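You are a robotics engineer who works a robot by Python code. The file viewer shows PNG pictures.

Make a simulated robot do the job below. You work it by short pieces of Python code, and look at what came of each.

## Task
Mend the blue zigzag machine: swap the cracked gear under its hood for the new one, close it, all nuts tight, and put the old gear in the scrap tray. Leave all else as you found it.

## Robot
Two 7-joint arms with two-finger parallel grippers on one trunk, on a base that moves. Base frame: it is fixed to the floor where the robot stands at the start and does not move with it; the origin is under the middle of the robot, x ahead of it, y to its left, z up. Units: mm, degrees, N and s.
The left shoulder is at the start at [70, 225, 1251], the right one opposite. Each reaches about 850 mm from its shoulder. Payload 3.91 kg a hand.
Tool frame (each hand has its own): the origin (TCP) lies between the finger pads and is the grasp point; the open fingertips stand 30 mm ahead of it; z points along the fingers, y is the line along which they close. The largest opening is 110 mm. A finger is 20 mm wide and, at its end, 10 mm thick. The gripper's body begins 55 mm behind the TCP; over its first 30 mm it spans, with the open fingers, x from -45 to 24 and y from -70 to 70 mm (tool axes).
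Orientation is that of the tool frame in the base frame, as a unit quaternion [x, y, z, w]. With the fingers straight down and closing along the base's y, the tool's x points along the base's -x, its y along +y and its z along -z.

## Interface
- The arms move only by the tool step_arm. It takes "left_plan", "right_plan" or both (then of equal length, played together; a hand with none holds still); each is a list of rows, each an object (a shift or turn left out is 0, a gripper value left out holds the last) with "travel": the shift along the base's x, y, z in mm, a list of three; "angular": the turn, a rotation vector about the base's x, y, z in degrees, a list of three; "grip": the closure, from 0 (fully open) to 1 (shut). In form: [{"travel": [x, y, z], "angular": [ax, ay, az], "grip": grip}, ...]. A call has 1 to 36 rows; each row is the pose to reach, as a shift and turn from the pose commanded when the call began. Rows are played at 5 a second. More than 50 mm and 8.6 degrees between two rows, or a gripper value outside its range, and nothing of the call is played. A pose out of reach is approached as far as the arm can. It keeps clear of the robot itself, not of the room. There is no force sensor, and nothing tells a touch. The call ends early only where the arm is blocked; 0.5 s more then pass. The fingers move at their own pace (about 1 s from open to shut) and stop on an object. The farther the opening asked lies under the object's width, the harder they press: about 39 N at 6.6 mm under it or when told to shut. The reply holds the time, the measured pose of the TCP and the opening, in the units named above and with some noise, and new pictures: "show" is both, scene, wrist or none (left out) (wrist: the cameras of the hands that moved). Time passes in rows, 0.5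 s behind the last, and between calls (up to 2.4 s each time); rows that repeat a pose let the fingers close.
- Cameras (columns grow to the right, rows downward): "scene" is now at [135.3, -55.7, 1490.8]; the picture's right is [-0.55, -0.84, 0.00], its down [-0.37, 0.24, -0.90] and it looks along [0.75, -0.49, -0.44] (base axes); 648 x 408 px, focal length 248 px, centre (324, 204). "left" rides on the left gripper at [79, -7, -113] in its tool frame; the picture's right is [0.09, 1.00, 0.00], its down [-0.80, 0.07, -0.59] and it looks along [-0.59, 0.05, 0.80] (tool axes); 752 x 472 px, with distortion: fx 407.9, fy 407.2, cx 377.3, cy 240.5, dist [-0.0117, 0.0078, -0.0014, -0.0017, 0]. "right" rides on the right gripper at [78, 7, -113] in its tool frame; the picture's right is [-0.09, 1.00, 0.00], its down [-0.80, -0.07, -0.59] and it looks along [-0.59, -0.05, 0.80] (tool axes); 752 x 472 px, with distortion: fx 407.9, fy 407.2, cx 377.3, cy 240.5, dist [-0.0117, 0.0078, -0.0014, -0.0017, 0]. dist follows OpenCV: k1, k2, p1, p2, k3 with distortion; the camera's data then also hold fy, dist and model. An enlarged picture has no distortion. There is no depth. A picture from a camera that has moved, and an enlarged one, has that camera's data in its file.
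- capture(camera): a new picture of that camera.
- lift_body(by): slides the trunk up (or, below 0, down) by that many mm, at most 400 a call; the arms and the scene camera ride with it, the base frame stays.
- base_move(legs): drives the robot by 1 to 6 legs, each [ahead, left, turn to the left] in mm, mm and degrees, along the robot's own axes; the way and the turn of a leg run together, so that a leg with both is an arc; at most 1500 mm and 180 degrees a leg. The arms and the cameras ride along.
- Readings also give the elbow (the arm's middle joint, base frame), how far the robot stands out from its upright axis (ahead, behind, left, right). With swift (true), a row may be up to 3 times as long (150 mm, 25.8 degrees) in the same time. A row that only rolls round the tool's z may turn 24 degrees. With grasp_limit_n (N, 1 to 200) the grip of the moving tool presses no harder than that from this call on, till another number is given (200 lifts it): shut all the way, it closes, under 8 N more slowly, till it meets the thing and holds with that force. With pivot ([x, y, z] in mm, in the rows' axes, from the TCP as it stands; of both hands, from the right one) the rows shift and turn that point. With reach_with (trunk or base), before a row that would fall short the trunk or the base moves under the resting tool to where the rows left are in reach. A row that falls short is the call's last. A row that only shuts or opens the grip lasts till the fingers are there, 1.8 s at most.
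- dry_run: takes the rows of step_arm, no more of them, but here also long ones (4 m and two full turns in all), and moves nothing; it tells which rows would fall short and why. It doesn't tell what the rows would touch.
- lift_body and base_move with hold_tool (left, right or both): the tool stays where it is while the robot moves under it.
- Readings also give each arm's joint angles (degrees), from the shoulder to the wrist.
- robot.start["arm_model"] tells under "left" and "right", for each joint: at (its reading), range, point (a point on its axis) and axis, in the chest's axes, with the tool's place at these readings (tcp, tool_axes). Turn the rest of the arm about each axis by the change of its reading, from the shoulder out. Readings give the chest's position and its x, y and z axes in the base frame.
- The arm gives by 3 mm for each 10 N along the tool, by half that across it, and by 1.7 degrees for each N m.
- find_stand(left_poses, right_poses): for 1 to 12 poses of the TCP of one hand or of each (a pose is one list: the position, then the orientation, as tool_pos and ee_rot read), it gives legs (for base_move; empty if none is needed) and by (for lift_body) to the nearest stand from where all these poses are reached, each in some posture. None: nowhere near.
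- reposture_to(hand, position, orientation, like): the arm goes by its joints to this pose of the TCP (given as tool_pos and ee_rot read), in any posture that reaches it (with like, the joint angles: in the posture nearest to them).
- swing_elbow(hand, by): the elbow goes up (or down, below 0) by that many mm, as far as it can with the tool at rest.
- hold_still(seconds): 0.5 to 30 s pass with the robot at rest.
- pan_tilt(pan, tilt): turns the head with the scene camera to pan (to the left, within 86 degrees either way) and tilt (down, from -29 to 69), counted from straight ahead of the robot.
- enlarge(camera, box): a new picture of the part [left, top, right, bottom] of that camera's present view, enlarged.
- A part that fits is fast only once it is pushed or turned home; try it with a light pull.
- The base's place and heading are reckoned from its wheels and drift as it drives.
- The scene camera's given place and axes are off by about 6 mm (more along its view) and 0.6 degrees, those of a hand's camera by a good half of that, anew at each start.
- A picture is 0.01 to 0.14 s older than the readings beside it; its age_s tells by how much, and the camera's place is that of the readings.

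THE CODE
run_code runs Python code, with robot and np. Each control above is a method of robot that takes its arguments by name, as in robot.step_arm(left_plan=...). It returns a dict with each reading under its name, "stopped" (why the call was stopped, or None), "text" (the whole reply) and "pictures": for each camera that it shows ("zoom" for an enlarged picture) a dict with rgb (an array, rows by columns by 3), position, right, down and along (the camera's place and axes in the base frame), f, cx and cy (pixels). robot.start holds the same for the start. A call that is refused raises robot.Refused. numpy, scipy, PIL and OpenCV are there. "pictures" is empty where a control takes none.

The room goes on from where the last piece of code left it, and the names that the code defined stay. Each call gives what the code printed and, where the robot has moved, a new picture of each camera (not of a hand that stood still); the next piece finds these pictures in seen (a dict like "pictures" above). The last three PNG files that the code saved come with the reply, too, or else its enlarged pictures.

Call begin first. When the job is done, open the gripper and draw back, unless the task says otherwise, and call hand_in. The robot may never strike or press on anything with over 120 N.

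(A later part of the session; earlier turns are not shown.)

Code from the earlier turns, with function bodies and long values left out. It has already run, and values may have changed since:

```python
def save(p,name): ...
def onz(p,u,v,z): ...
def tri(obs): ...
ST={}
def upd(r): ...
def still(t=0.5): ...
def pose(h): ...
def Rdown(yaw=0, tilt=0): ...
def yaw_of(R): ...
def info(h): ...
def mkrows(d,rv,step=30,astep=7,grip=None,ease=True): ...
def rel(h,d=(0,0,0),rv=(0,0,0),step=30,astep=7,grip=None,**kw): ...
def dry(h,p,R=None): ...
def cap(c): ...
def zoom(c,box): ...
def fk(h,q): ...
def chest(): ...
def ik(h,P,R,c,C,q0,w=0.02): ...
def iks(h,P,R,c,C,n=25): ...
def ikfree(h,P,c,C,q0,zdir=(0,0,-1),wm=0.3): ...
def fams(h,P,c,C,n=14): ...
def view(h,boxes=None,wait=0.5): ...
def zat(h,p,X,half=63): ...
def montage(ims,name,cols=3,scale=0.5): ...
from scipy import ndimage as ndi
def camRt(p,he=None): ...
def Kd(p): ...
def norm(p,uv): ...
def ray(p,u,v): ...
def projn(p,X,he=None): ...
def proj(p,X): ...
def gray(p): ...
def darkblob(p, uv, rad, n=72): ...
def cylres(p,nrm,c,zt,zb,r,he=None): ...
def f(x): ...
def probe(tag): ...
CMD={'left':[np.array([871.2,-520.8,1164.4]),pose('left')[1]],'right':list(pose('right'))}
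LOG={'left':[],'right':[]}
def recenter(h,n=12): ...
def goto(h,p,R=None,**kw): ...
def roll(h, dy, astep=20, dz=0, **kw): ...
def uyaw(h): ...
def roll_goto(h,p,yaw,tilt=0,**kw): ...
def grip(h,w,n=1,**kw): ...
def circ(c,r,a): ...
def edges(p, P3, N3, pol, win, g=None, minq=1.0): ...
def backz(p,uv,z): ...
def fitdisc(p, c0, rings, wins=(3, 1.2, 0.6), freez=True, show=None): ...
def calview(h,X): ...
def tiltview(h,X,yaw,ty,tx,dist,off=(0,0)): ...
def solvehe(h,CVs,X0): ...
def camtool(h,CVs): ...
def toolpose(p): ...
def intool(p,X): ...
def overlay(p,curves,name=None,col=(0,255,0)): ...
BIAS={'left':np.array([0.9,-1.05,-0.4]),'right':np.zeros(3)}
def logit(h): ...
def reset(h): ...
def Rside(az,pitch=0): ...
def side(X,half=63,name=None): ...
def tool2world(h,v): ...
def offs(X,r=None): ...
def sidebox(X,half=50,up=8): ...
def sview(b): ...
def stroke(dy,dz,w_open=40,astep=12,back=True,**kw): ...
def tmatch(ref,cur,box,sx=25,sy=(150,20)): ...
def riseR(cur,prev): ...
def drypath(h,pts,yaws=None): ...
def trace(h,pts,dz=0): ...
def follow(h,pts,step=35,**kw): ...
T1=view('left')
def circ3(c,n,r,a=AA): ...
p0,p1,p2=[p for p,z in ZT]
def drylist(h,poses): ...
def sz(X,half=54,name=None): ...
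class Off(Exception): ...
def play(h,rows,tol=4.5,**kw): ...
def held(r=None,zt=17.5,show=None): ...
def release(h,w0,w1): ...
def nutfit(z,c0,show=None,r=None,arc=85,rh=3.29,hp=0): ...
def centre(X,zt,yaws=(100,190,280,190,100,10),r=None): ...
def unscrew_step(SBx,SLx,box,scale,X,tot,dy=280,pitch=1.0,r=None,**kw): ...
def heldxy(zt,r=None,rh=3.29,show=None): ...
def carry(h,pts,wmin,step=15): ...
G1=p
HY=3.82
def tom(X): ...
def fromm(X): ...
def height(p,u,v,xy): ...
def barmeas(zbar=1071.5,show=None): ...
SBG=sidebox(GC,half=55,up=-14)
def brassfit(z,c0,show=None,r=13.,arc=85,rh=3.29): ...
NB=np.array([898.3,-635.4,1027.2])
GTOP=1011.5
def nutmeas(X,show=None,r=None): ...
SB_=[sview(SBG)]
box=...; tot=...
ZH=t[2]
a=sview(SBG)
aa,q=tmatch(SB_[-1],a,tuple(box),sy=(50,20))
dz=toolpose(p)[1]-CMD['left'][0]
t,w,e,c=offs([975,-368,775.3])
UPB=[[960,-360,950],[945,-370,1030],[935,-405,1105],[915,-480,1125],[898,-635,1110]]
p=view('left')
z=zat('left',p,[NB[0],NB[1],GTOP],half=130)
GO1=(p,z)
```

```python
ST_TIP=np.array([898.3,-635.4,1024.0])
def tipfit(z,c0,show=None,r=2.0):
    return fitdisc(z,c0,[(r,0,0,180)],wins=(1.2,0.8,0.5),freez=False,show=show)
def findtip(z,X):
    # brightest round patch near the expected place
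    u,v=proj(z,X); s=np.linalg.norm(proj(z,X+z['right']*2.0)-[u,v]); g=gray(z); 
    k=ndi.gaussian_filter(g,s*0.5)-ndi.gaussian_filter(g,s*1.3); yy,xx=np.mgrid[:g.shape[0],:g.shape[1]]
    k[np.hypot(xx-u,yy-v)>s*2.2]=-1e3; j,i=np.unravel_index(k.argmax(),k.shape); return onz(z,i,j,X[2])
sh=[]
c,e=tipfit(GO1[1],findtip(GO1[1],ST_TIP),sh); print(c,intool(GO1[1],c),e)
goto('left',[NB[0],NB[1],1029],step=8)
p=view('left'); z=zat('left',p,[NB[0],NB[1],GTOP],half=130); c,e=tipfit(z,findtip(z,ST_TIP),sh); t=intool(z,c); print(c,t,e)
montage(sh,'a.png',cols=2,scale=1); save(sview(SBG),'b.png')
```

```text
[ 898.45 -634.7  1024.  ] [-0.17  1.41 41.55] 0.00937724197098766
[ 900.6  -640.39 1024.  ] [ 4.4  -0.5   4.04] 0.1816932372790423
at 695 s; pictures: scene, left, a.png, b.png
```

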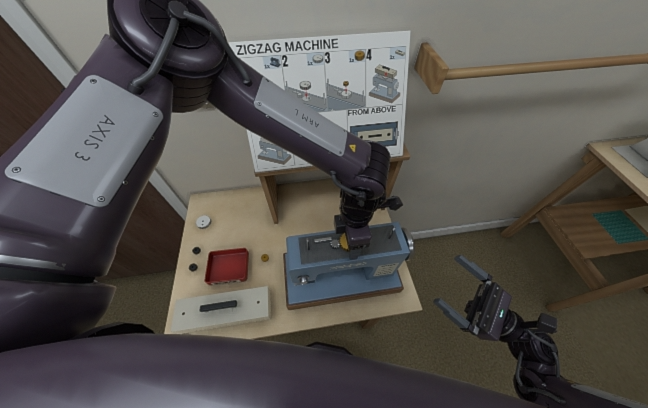

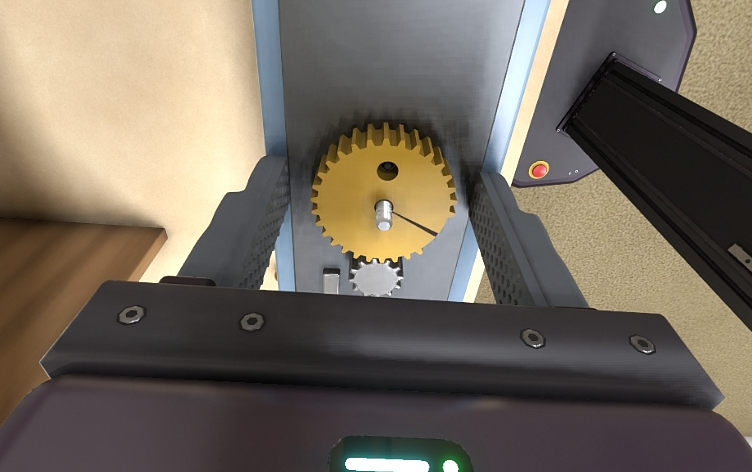

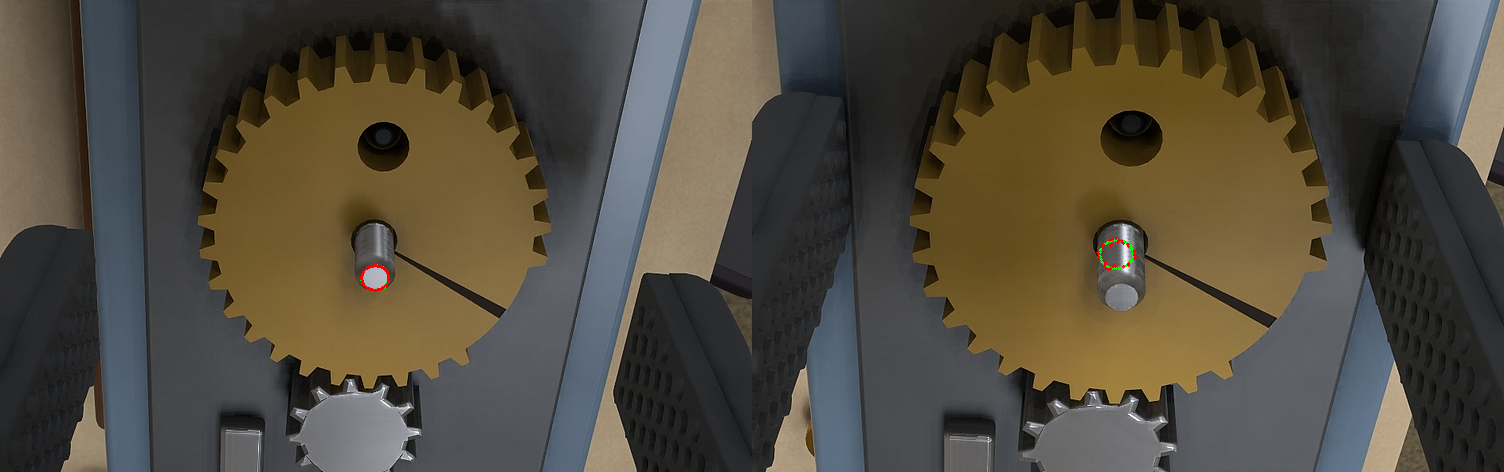

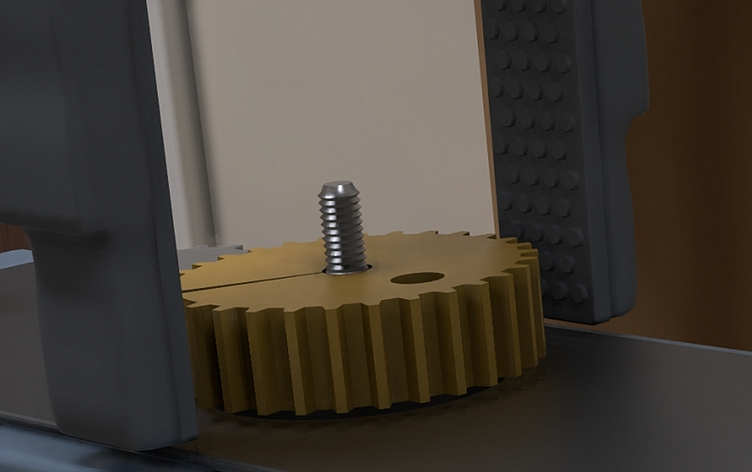

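```python
c,e=tipfit(z,onz(z,370,297,1024.)); t=intool(z,c); print(c,t,e)
rel('left',tool2world('left',[t[0],t[1],0])+[0,0,-0.5])
p=view('left'); z=zat('left',p,[NB[0],NB[1],GTOP],half=130); c,e=tipfit(z,ST_TIP); t=intool(z,c); print(c,t,e)
grip('left',0,grasp_limit_n=15); info('left')
GB=[255,110,515,273]
def lz(box):
    z=dict(zoom('left',box)); z['hand']='left'; return z
OG0=lz(GB); c,e=tipfit(OG0,ST_TIP); print(c,intool(OG0,c),e)
GEARCMD=[CMD['left'][0].copy(),CMD['left'][1]]; print(GEARCMD[0]); OGS0=sview(SBG)
rel('left',(0,0,8),step=2); OG1=lz(GB); OGS1=sview(SBG)
montage([OG0['rgb'],OG1['rgb'],OGS0['rgb'],OGS1['rgb']],'a.png',cols=2,scale=0.9)
```

```text
[ 899.05 -634.29 1024.  ] [-1.79  0.64  4.12] 0.00860453996457533
[ 899.05 -634.73 1024.  ] [ 1.82 -1.1   4.51] 0.16812388344029516
left p [ 897.4 -632.5 1028.6] yaw 93.8 z [-0.   0.5] w 48.0 q [104.8, 1.6, -129.8, 96.2, -49.9, 10.8, -67.8] elb [897.0, -402.3, 1471.7] stop None
[ 898.06 -634.49 1024.  ] [ 0.31 -0.56  4.13] 0.00941526483744659
[ 897.54 -633.66 1028.5 ]
at 700 s; pictures: scene, left, a.png
```

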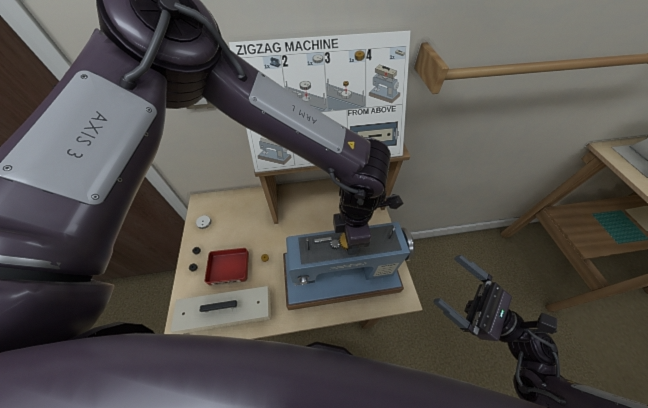

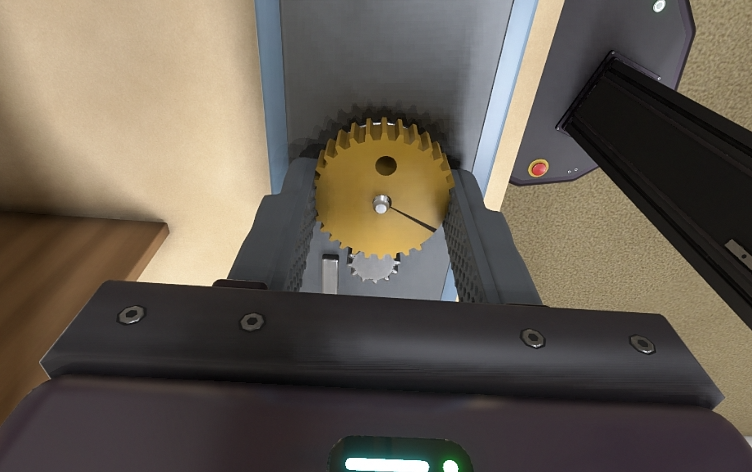

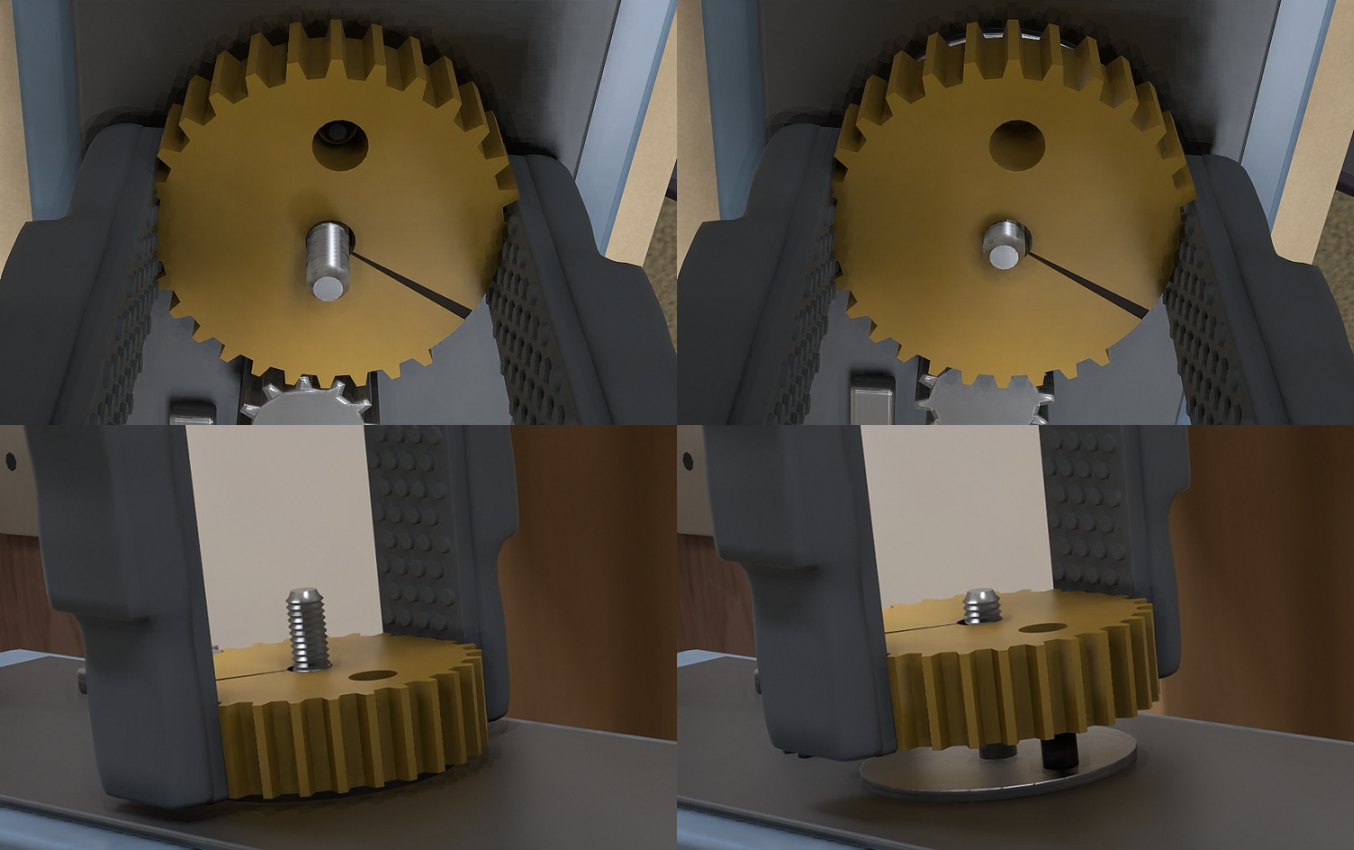

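```python
rel('left',(0,0,22),step=4); OG2=lz(GB); OGS2=sview(SBG); OGF2=view('left')
rel('left',(0,0,52),step=10)
roll('left',184-uyaw('left'),astep=12)
print(tri([(T1,283,148),(p0,120,201),(p1,922-752,249)]) if False else '')
tc=[onz(T1,283,150,795),onz(T1,478,57,795),onz(T1,541,241,795)]; print(tc)
TC=(tc[0]+tc[2])/2; print(TC)
carry('left',[[905,-560,1115],[915,-460,1112],[935,-400,1100],[940,-350,1030],[945,-300,950],[TC[0],TC[1],880]],44)
save(OGS2,'a.png')
```

```text
[array([ 897.39, -186.02,  795.  ]), array([1003.26, -185.5 ,  795.  ]), array([1006.86, -303.  ,  795.  ])]
[ 952.12 -244.51  795.  ]
[ 905. -560. 1115.] 48.0 [106.2, 24.9, -113.2, 111.3, -69.6, 8.3, 13.9]
[ 915. -460. 1112.] 48.0 [109.6, 44.1, -119.0, 121.5, -70.0, 4.7, 3.6]
[ 935. -400. 1100.] 48.0 [111.9, 54.2, -124.7, 120.5, -69.5, 3.1, -8.0]
[ 940. -350. 1030.] 48.0 [101.7, 61.8, -126.3, 115.8, -64.3, -5.5, -20.0]
[ 945. -300.  950.] 48.0 [88.1, 66.0, -124.7, 106.4, -54.9, -10.3, -33.5]
[ 952. -245.  880.] 48.0 [75.9, 65.8, -123.6, 93.2, -43.8, -7.9, -45.1]
at 716 s; pictures: scene, left, a.png
```

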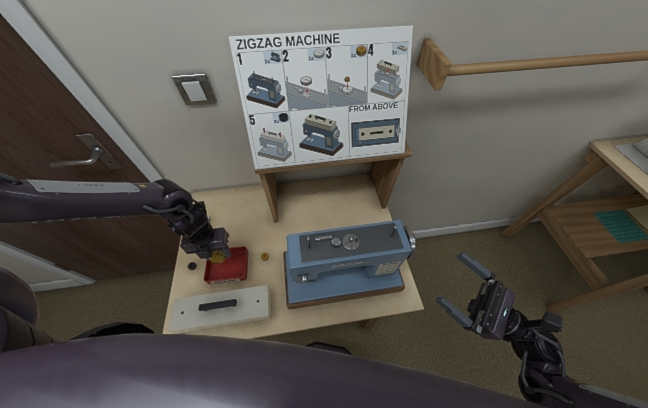

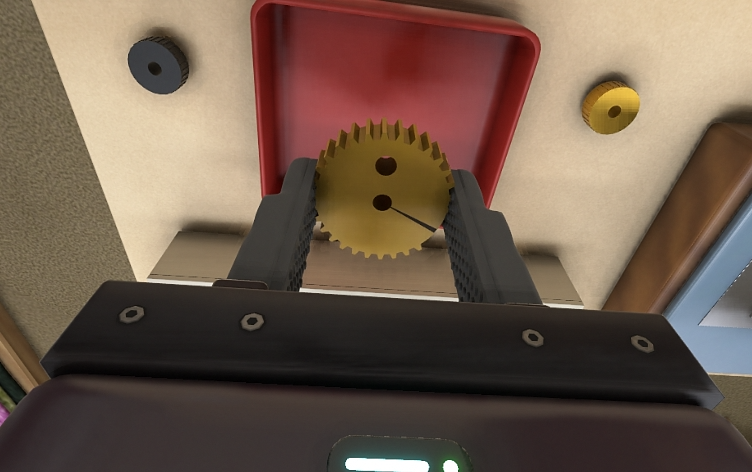

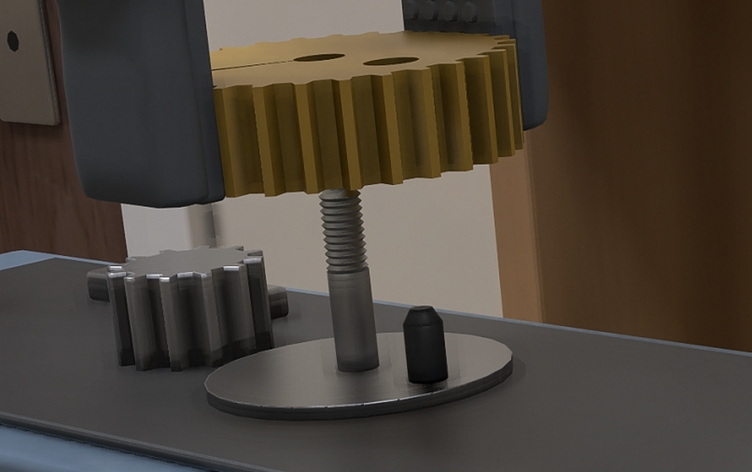

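```python
goto('left',[TC[0],TC[1],835],step=12); a=view('left')
goto('left',[TC[0],TC[1],802],step=8); goto('left',[TC[0],TC[1],795],step=2.5); info('left'); b=lz(GB)
release('left',47,60); c_=lz(GB)
rel('left',(0,0,90),step=15); info('left')
montage([b['rgb'],c_['rgb']],'a.png',cols=2,scale=0.6)
```

```text
left p [ 948.8 -242.5  794.2] yaw -176.1 z [-0.2 -0.1] w 48.0 q [62.9, 54.2, -123.4, 77.1, -32.9, -4.5, -45.5] elb [836.7, -136.9, 1301.8] stop None
left p [ 949.5 -243.3  884.4] yaw -176.1 z [-0.7  0.1] w 60.1 q [74.5, 66.7, -120.5, 93.9, -45.9, -8.5, -45.5] elb [808.8, -96.2, 1353.4] stop None
at 724 s; pictures: scene, left, a.png
```

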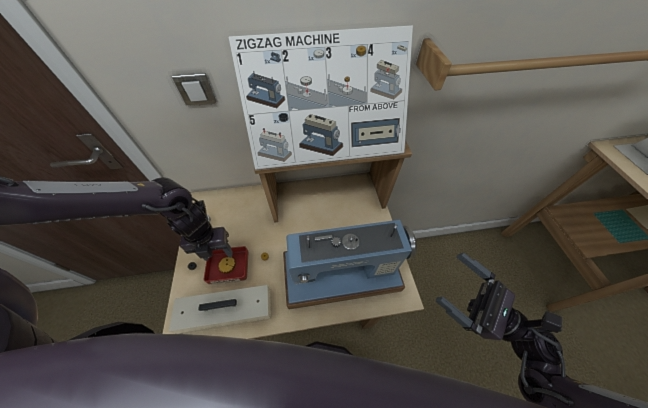

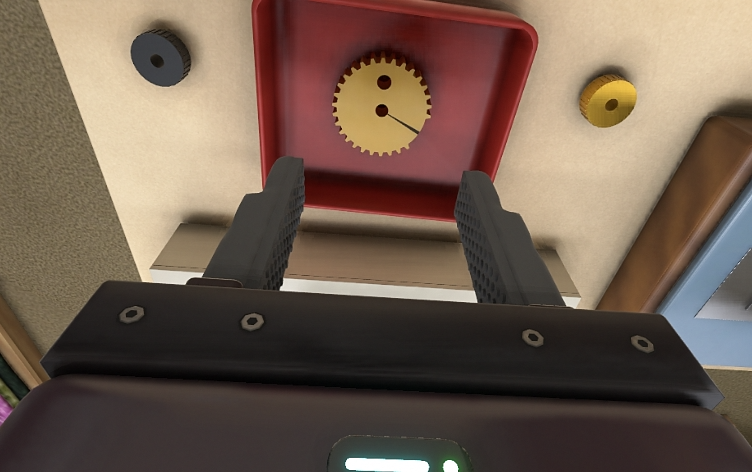

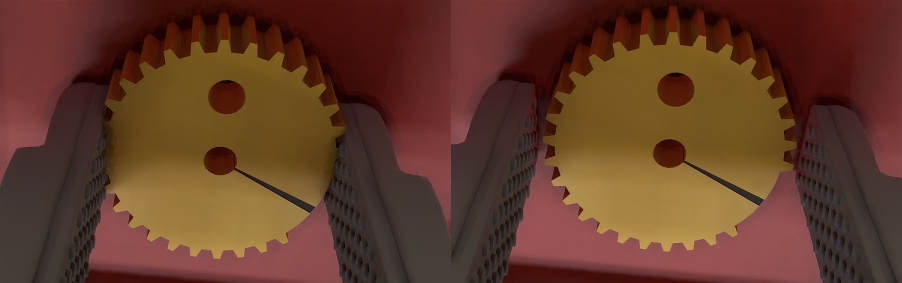

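```python
roll('left',250-uyaw('left'))
r=upd(robot.lift_body(by=-175,hold_tool='both')); print(r['stopped']); info('left'); info('right'); print(ST['chest position'])
print(pose('left')[0]+BIAS['left']-CMD['left'][0])
reset('left'); reset('right')
NG=onz(G1,540,-15,773.7); print(NG)
print(drypath('left',[[1050,-180,880],[1125,-135,860],[1125,-135,792]]))
grip('left',75)
follow('left',[[1050,-180,880],[1120,-135,860]],step=25); goto('left',[1120,-135,860],Rdown(250)); info('left')
p=view('left'); z=zat('left',p,NG,half=130); save(z,'a.png'); NGV=[(p,z)]
```

```text
None
left p [ 949.2 -243.   883.7] yaw -110.1 z [-0.2 -0.5] w 60.1 q [85.9, 83.2, -99.9, 113.3, -77.2, -5.6, 24.6] elb [747.3, -48.5, 1211.3] stop None
right p [ 756.1 -849.1 1040.9] yaw -132.0 z [36.8 40.9] w 110.0 q [39.2, 96.2, -101.6, 120.2, 57.6, 54.3, -105.3] elb [407.8, -1042.3, 1231.1] stop None
[491.2, -520.8, 1222.1]
[-2.02  0.46 -1.7 ]
[1134.94 -132.18  773.7 ]
every row is in reach
left p [1118.9 -133.4  860.5] yaw -109.5 z [0.  0.2] w 74.9 q [86.0, 60.5, -105.0, 55.5, -73.4, 8.5, -7.9] elb [843.0, -119.4, 1205.9] stop None
at 734 s; pictures: scene, left, a.png
```

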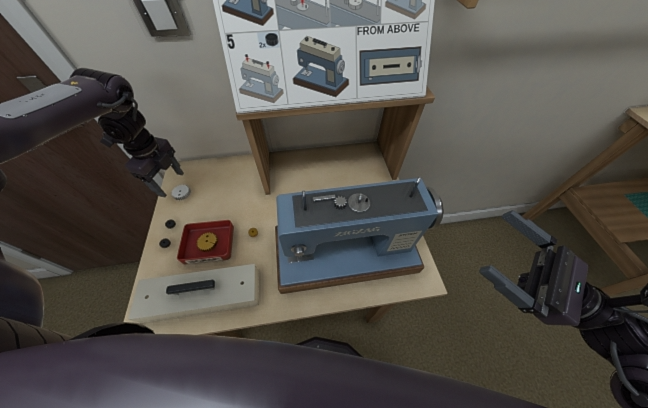

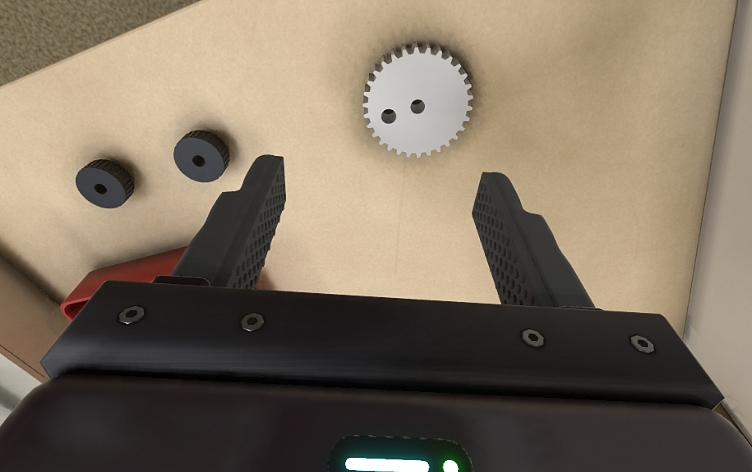

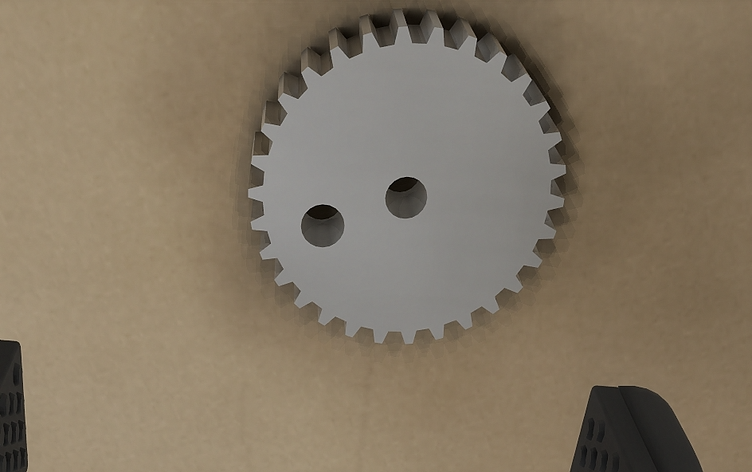

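```python
def holefit(z,c0,r,show=None,wins=(1.5,0.8,0.5)):
    return fitdisc(z,c0,[(r,0,1,180)],wins=wins,freez=False,show=show)
def radius(z,c,r0):
    a=np.linspace(0,2*np.pi,60,endpoint=False); e,_=edges(z,circ(c,r0,a),np.c_[np.cos(a),np.sin(a),0*a],1,0.7,minq=0.3)
    return np.median(np.linalg.norm(backz(z,e,c[2])[:,:2]-c[:2],axis=1))
def gearfit(z,c0,p0,show=None):
    c,e1=holefit(z,c0,3.55,show); q,e2=holefit(z,p0,3.85,show)
    return c,q,np.degrees(np.arctan2(q[1]-c[1],q[0]-c[0])),np.linalg.norm(q-c),(round(e1,3),round(e2,3))
c,q,ang,d,e=gearfit(z,onz(z,406,197,773.7),onz(z,322,226,773.7)); print(c,q,ang,d,e,radius(z,c,3.55),radius(z,q,3.85))
NG=c.copy(); NGP=q.copy(); gy=(ang+180)%360
if gy<180: gy+=360
print(gy, drypath('left',[[NG[0],NG[1],830],[NG[0],NG[1],791]],[gy,gy]))
roll('left',gy-250.5); goto('left',[NG[0],NG[1],830],Rdown(gy),step=15); info('left')
p=view('left'); z=zat('left',p,NG,half=130); sh=[]; c,q,ang,d,e=gearfit(z,NG,NGP,sh); print(c,q,ang,d,e,intool(z,c),intool(z,q)); montage(sh,'a.png',cols=2,scale=0.8)
```

```text
[1141.5  -126.92  773.7 ] [1126.48 -127.95  773.7 ] -176.07067026208802 15.05561352233439 (np.float64(0.011), np.float64(0.093)) 3.560411504347053 3.75564768688489
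363.929329737912 every row is in reach
left p [1140.8 -124.8  831.4] yaw 3.8 z [-0.5  0.1] w 74.9 q [77.4, 51.9, -94.8, 37.1, -75.1, 6.9, 95.5] elb [864.9, -155.8, 1170.3] stop None
[1141.58 -127.65  773.7 ] [1126.53 -128.69  773.7 ] -176.02322667383265 15.084312387910446 (np.float64(0.023), np.float64(0.075)) [ 0.86 -0.62 57.81] [15.95 -0.62 57.91]
at 738 s; pictures: scene, left, a.png
```

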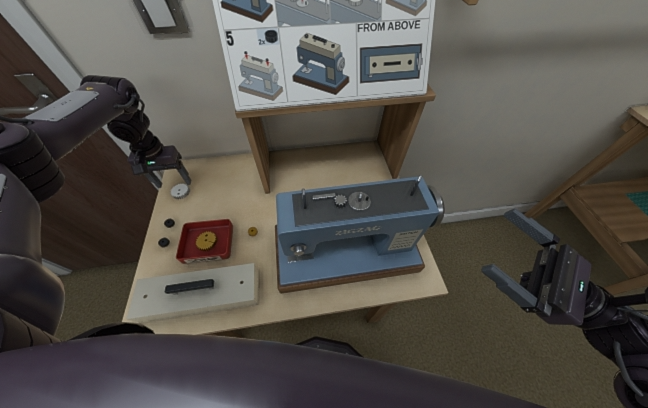

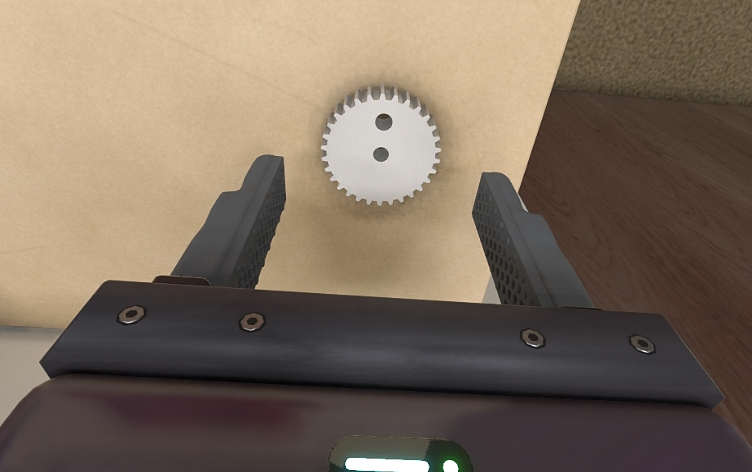

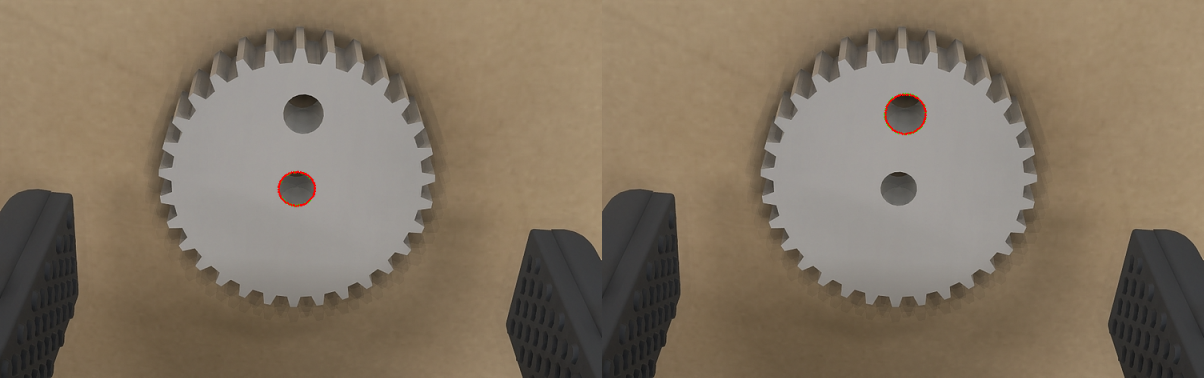

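```python
def gear_in_tool(z,t0,show=None):
    # hole centres in the tool frame, depth from the 15 mm hole spacing
    Rt,tt=toolpose(z); X=tt+Rt@np.array(t0); Q=tt+Rt@(np.array(t0)+[15,0,0]); Q[2]=X[2]
    c,e1=holefit(z,X,3.55,show); q,e2=holefit(z,Q,3.75,show); o=camRt(z)[1]; k=15/np.linalg.norm(q-c)
    c2=o+(c-o)*k; q2=o+(q-o)*k; a,b=intool(z,c2),intool(z,q2)
    return a,np.degrees(np.arctan2(b[1]-a[1],b[0]-a[0])),intool(z,c),(round(e1,3),round(e2,3))
rel('left',tool2world('left',[0.86,-0.62,0])+[0,0,-32],step=10)
z=lz(GB); print(gear_in_tool(z,[0,0,25.5]))
a,ang,_,e=gear_in_tool(z,[0,0,25.5])
rel('left',tool2world('left',[a[0],a[1],0])*0.7+[0,0,-(min(a[2],26.5)-17.6)],step=3); info('left')
z=lz(GB); print(gear_in_tool(z,[0,0,17.6])); save(z,'a.png')
```

```text
(array([ 0.46,  0.73, 24.2 ]), np.float64(0.02910292269785596), array([-0.28,  0.81, 25.5 ]), (np.float64(0.041), np.float64(0.041)))
left p [1139.9 -126.8  792.6] yaw 3.9 z [-0.5  0.1] w 74.9 q [72.6, 47.5, -95.2, 30.2, -70.8, 9.3, 93.9] elb [872.3, -173.2, 1147.9] stop None
(array([ 0.87,  0.79, 17.67]), np.float64(0.0025452744368260143), array([ 0.9 ,  0.78, 17.61]), (np.float64(0.009), np.float64(0.009)))
at 740 s; pictures: scene, left, a.png
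```

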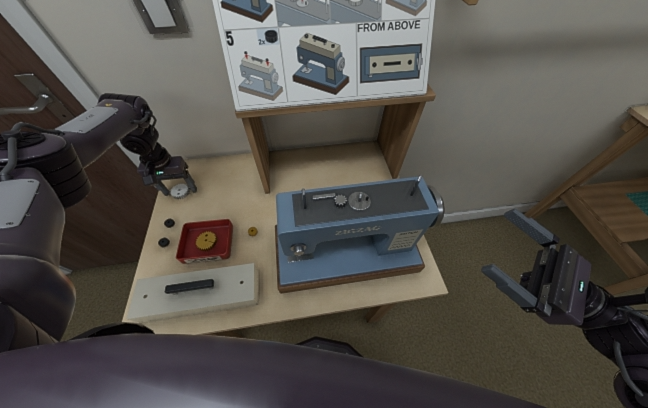

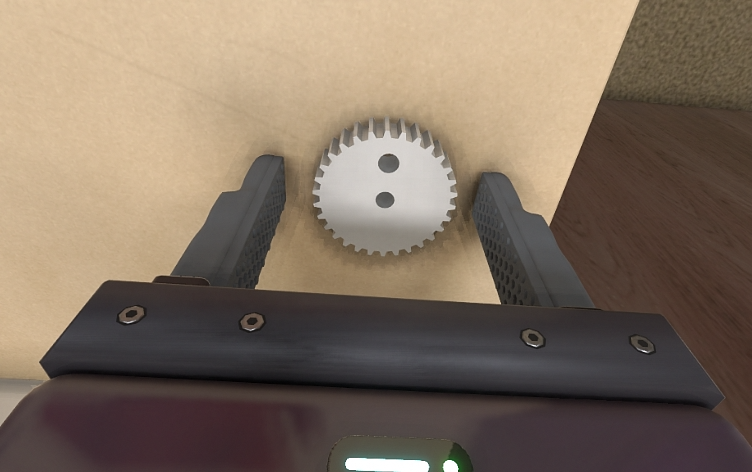

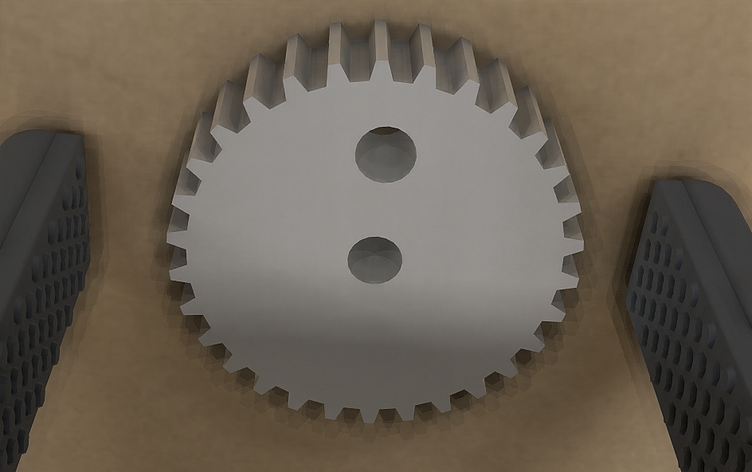

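```python
rel('left',tool2world('left',[0.6,0.8,0]))
grip('left',0,grasp_limit_n=15); print(ST['left_width'])
print(gear_in_tool(lz(GB),[0,0,17.6]))
rel('left',(0,0,10),step=3); print(gear_in_tool(lz(GB),[0,0,17.6]))
rel('left',(0,0,40),step=10)
carry('left',[[1060,-200,860]],44)
roll('left',-124,astep=12)
carry('left',[[1040,-230,860]],44)
r=upd(robot.lift_body(by=180,hold_tool='both')); print(r['stopped']); info('left'); info('right'); print(ST['chest position'])
reset('left'); reset('right')
print(gear_in_tool(lz(GB),[0,0,17.6]))
```

```text
48.4
(array([-0.16, -0.25, 16.89]), np.float64(0.006954235749446778), array([-0.58, -0.21, 17.6 ]), (np.float64(0.024), np.float64(0.024)))
(array([-0.15, -0.25, 16.88]), np.float64(0.0163668553424353), array([-0.58, -0.21, 17.6 ]), (np.float64(0.027), np.float64(0.024)))
[1060. -200.  860.] 48.4 [76.8, 70.0, -88.9, 82.0, -78.3, -3.0, 120.8]
[1040. -230.  860.] 48.4 [80.5, 70.7, -94.7, 90.0, -76.4, -3.3, 4.3]
None
left p [1038.3 -229.5  860.7] yaw -119.8 z [0.2 0.1] w 48.4 q [64.3, 56.1, -105.5, 69.1, -50.3, -1.3, 0.0] elb [836.8, -134.7, 1310.1] stop None
right p [ 755.1 -849.7 1041.5] yaw -132.0 z [36.8 41. ] w 110.0 q [22.8, 64.0, -100.6, 81.4, 82.1, 56.1, -94.4] elb [480.7, -1021.8, 1254.0] stop None
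[493.3, -520.2, 1392.9]
(array([-0.39, -0.24, 17.28]), np.float64(0.03716145905926593), array([-0.58, -0.22, 17.6 ]), (np.float64(0.02), np.float64(0.025)))
at 754 s; pictures: scene, left, 1087_zoom.png, 1089_zoom.png, 1095_zoom.png
```

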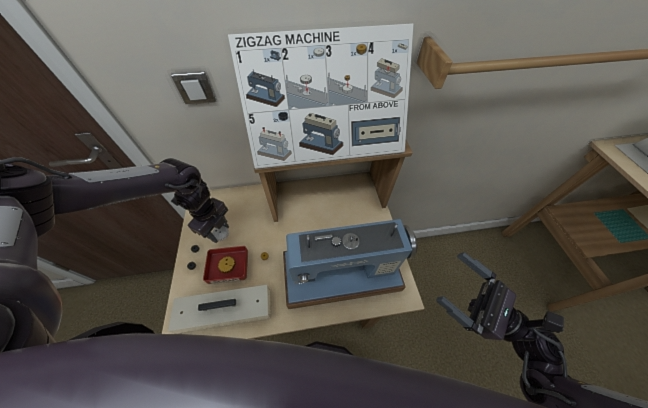

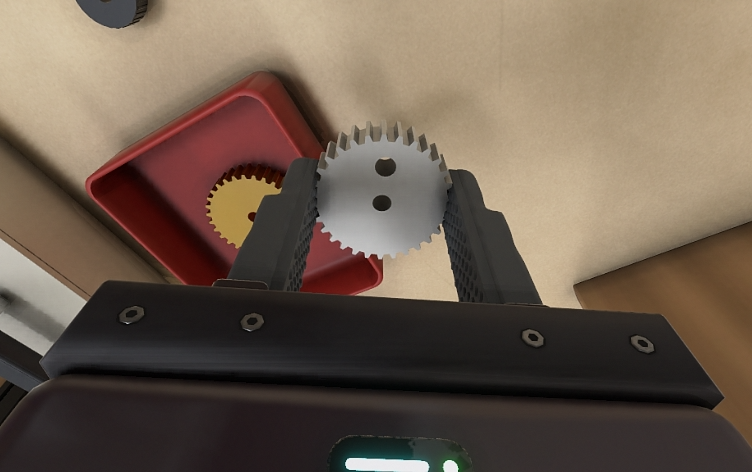

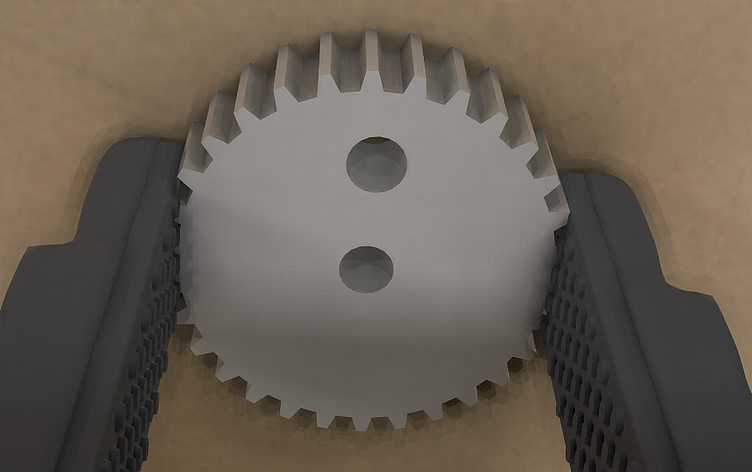

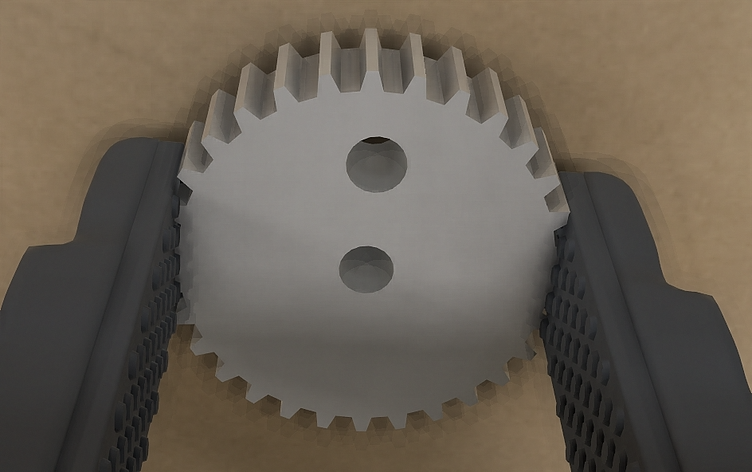

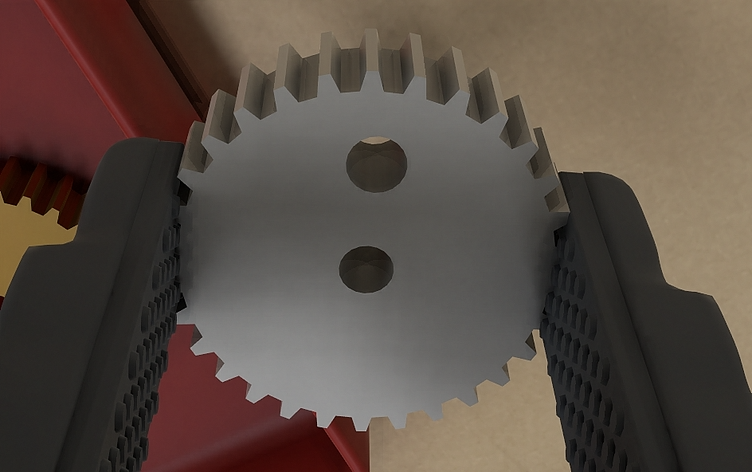

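```python
print('old gear in tool',gear_in_tool(OG2,[0,0,17]))
carry('left',[[965,-320,930],[945,-360,1030],[935,-405,1105],[915,-480,1118],[900,-600,1112]],44,step=18)
roll('left',90+HY-uyaw('left'),astep=12)
recenter('left',7)
goto('left',GEARCMD[0]+[0,0,50],Rdown(90+HY),step=12)
# look at the shaft tip with the gear held aside
goto('left',GEARCMD[0]+[0,0,34]+Rdown(90+HY).apply([-45,0,0]),step=10); info('left')
p=view('left'); z=zat('left',p,ST_TIP-[0,0,10],half=90); save(z,'a.png'); print(proj(z,ST_TIP)); save(sview(SBG),'b.png')
```

```text
old gear in tool (array([ 1.41, -0.27, 14.65]), np.float64(0.09544739100430054), array([-0.01, -0.14, 17.  ]), (np.float64(0.07), np.float64(0.071)))
[ 965. -320.  930.] 48.4 [69.0, 62.8, -101.9, 99.1, -60.7, -14.4, 19.0]
[ 945. -360. 1030.] 48.4 [77.2, 64.4, -94.5, 113.8, -77.3, -11.9, 33.6]
[ 935. -405. 1105.] 48.4 [103.2, 56.8, -110.4, 120.8, -78.4, 1.0, 48.2]
[ 915. -480. 1118.] 48.4 [111.4, 40.3, -116.5, 120.6, -71.4, 7.4, 63.2]
[ 900. -600. 1112.] 48.4 [106.2, 17.5, -111.4, 106.7, -70.1, 9.8, 73.4]
recenter left [ 0.87 -0.23  0.53 -0.01 -0.01 -0.02] sd [0.43 1.11 1.21 0.08 0.07 0.03]
left p [ 895.  -587.4 1063.1] yaw 93.9 z [ 0. -0.] w 48.4 q [114.0, 10.2, -130.4, 108.8, -49.3, 11.6, -66.6] elb [894.0, -359.2, 1503.6] stop None
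[378.66 227.7 ]
at 770 s; pictures: scene, left, a.png, b.png
```

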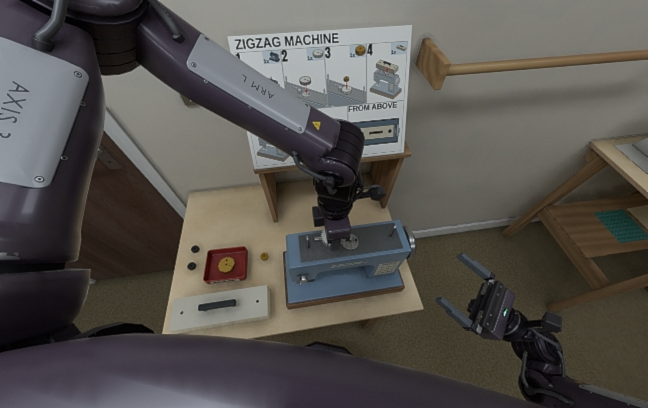

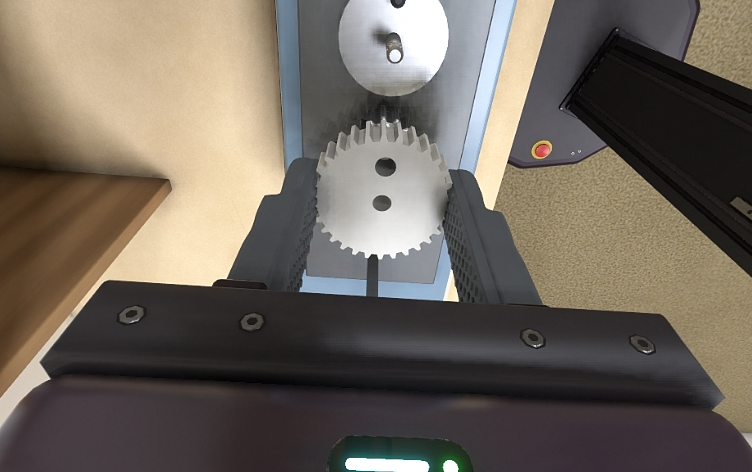

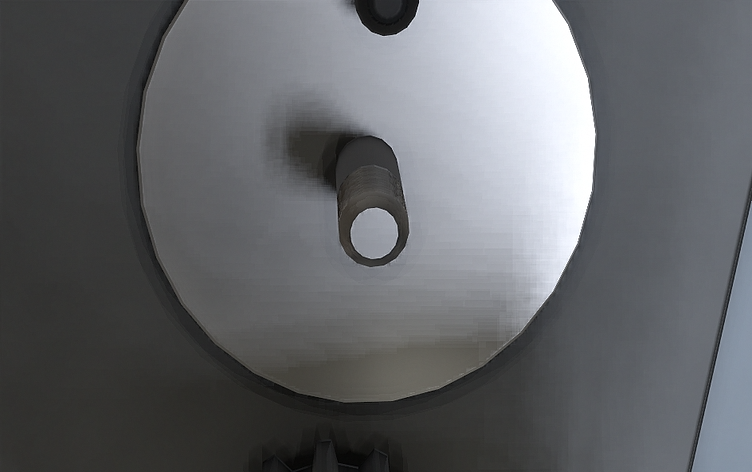

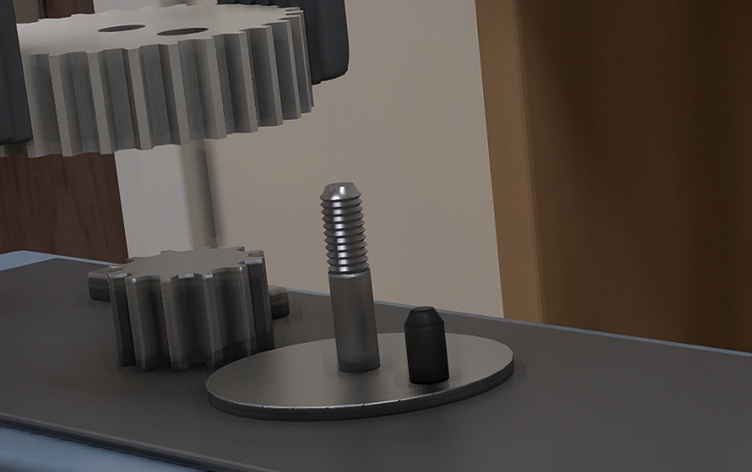

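```python
c,e=tipfit(z,onz(z,374,233,1024.)); t=intool(z,c); print(c,t,e)
HOLE=np.array([-0.3,-0.24])
d=tool2world('left',[t[0]-HOLE[0],t[1]-HOLE[1],0]); d[2]=0
rel('left',d,step=10); rel('left',(0,0,-(t[2]-34.5)),step=3); info('left'); print(CMD['left'][0],GEARCMD[0]+[0,0,30])
s_=sview(SBG); n2=view('left')
def ellipse_dark(z,u,v,hw=45,hh=12):
    g=gray(z)[v-hh:v+hh,u-hw:u+hw]; thr=(np.percentile(g,10)+np.percentile(g,80))/2
    L,k=ndi.label(g<thr); i=L[hh,hw]; w=(L==i); cy,cx=ndi.center_of_mass(w); return np.array([u-hw+cx,v-hh+cy])
montage([OGS2['rgb'],s_['rgb'],OGF2['rgb'],n2['rgb']],'a.png',cols=2,scale=1)
print(tmatch(OGS2,s_,(300,215,470,400),sx=20,sy=(20,20)))
```

```text
[ 898.63 -634.92 1024.  ] [46.95  0.54 39.06] 0.007559422069433053
left p [ 897.6 -635.3 1058. ] yaw 93.9 z [0.1 0.1] w 48.4 q [111.0, 2.9, -128.0, 100.0, -50.5, 14.5, -65.8] elb [891.9, -393.3, 1492.5] stop None
[ 896.91 -635.95 1057.94] [ 897.54 -633.66 1058.5 ]
(array([-2.  , -0.84]), np.float32(0.99763364))
at 773 s; pictures: scene, left, a.png
```

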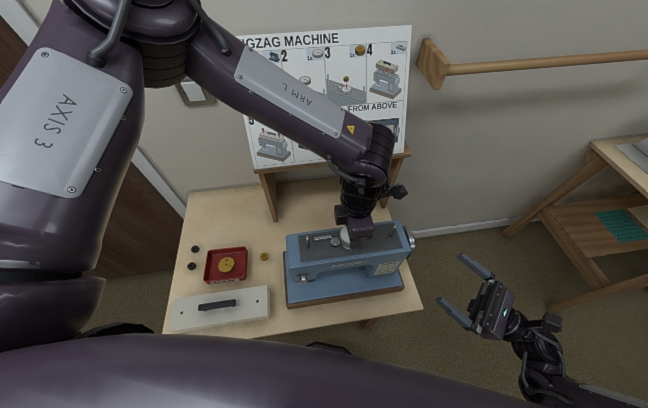

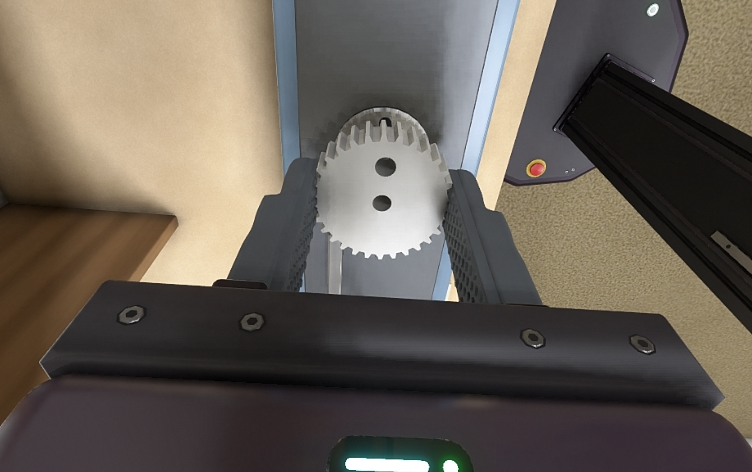

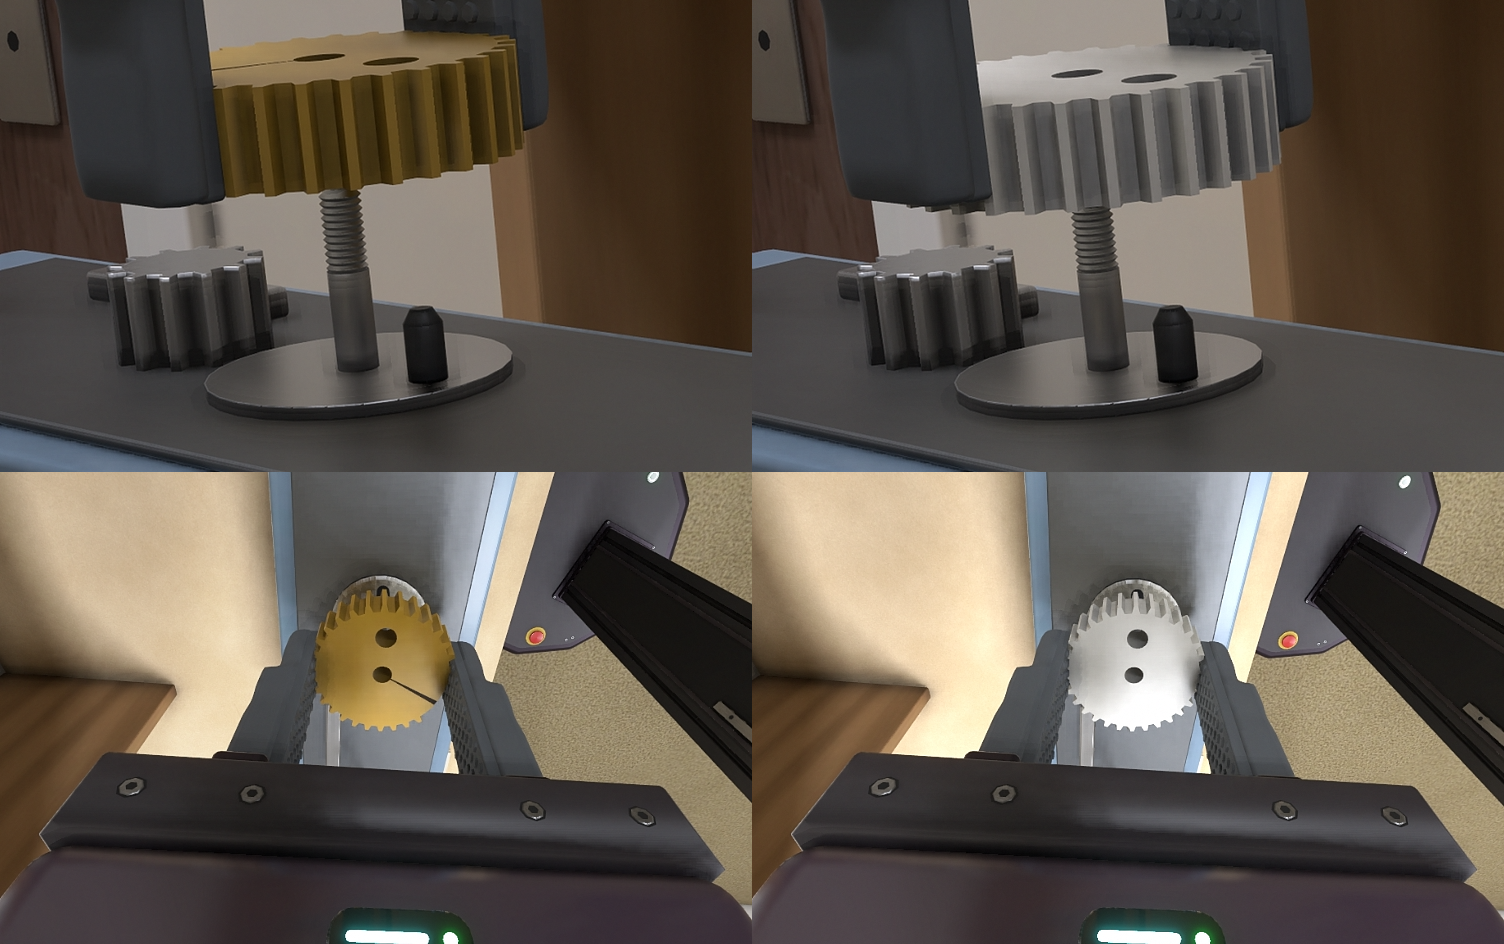

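```python
NGS=[s_]; NGL=[lz(GB)]; gbox=np.array([280,55,440,95])
def gstep(dz):
    global gbox
    rel('left',(0,0,-dz),step=1.5); NGS.append(sview(SBG)); NGL.append(lz(GB))
    a,q=tmatch(NGS[-2],NGS[-1],(400,gbox[1]+30,500,gbox[1]+130),sx=20,sy=(10,90)); gbox=gbox+[0,int(round(a[1])),0,int(round(a[1]))]
    b,q2=tmatch(NGL[0],NGL[-1],(300,120,450,210),sx=20,sy=(20,20))
    print('cmd',dz,'moved %.2f side %.2f q %.2f'%(a[1]/7.4,a[0]/7.4,q),'in hand px',b,round(float(q2),2),'err',LOG['left'][-1])
    return a[1]/7.4,b
for dz in (3,3,5,4):
    m,b=gstep(dz)
    if m<dz-1.3 or np.abs(b).max()>5: break
montage([NGS[-1]['rgb'],NGL[-1]['rgb']],'a.png',cols=2,scale=1)
```

```text
cmd 3 moved 3.03 side 0.83 q 0.98 in hand px [ 0.01 -0.01] 1.0 err [ 1.69 -0.8   0.26  0.08 -0.08  0.07]
cmd 3 moved 2.84 side -0.62 q 0.96 in hand px [ 0.02 -0.03] 1.0 err [ 2.19  0.8   0.46  0.   -0.    0.07]
cmd 5 moved 5.06 side 0.25 q 0.97 in hand px [ 0.03 -0.07] 0.99 err [ 0.79  0.1  -1.14  0.08 -0.08  0.07]
cmd 4 moved 4.04 side 0.85 q 0.97 in hand px [ 0.02 -0.09] 0.99 err [ 0.39 -0.2   0.46  0.   -0.    0.07]
at 777 s; pictures: scene, left, a.png
```

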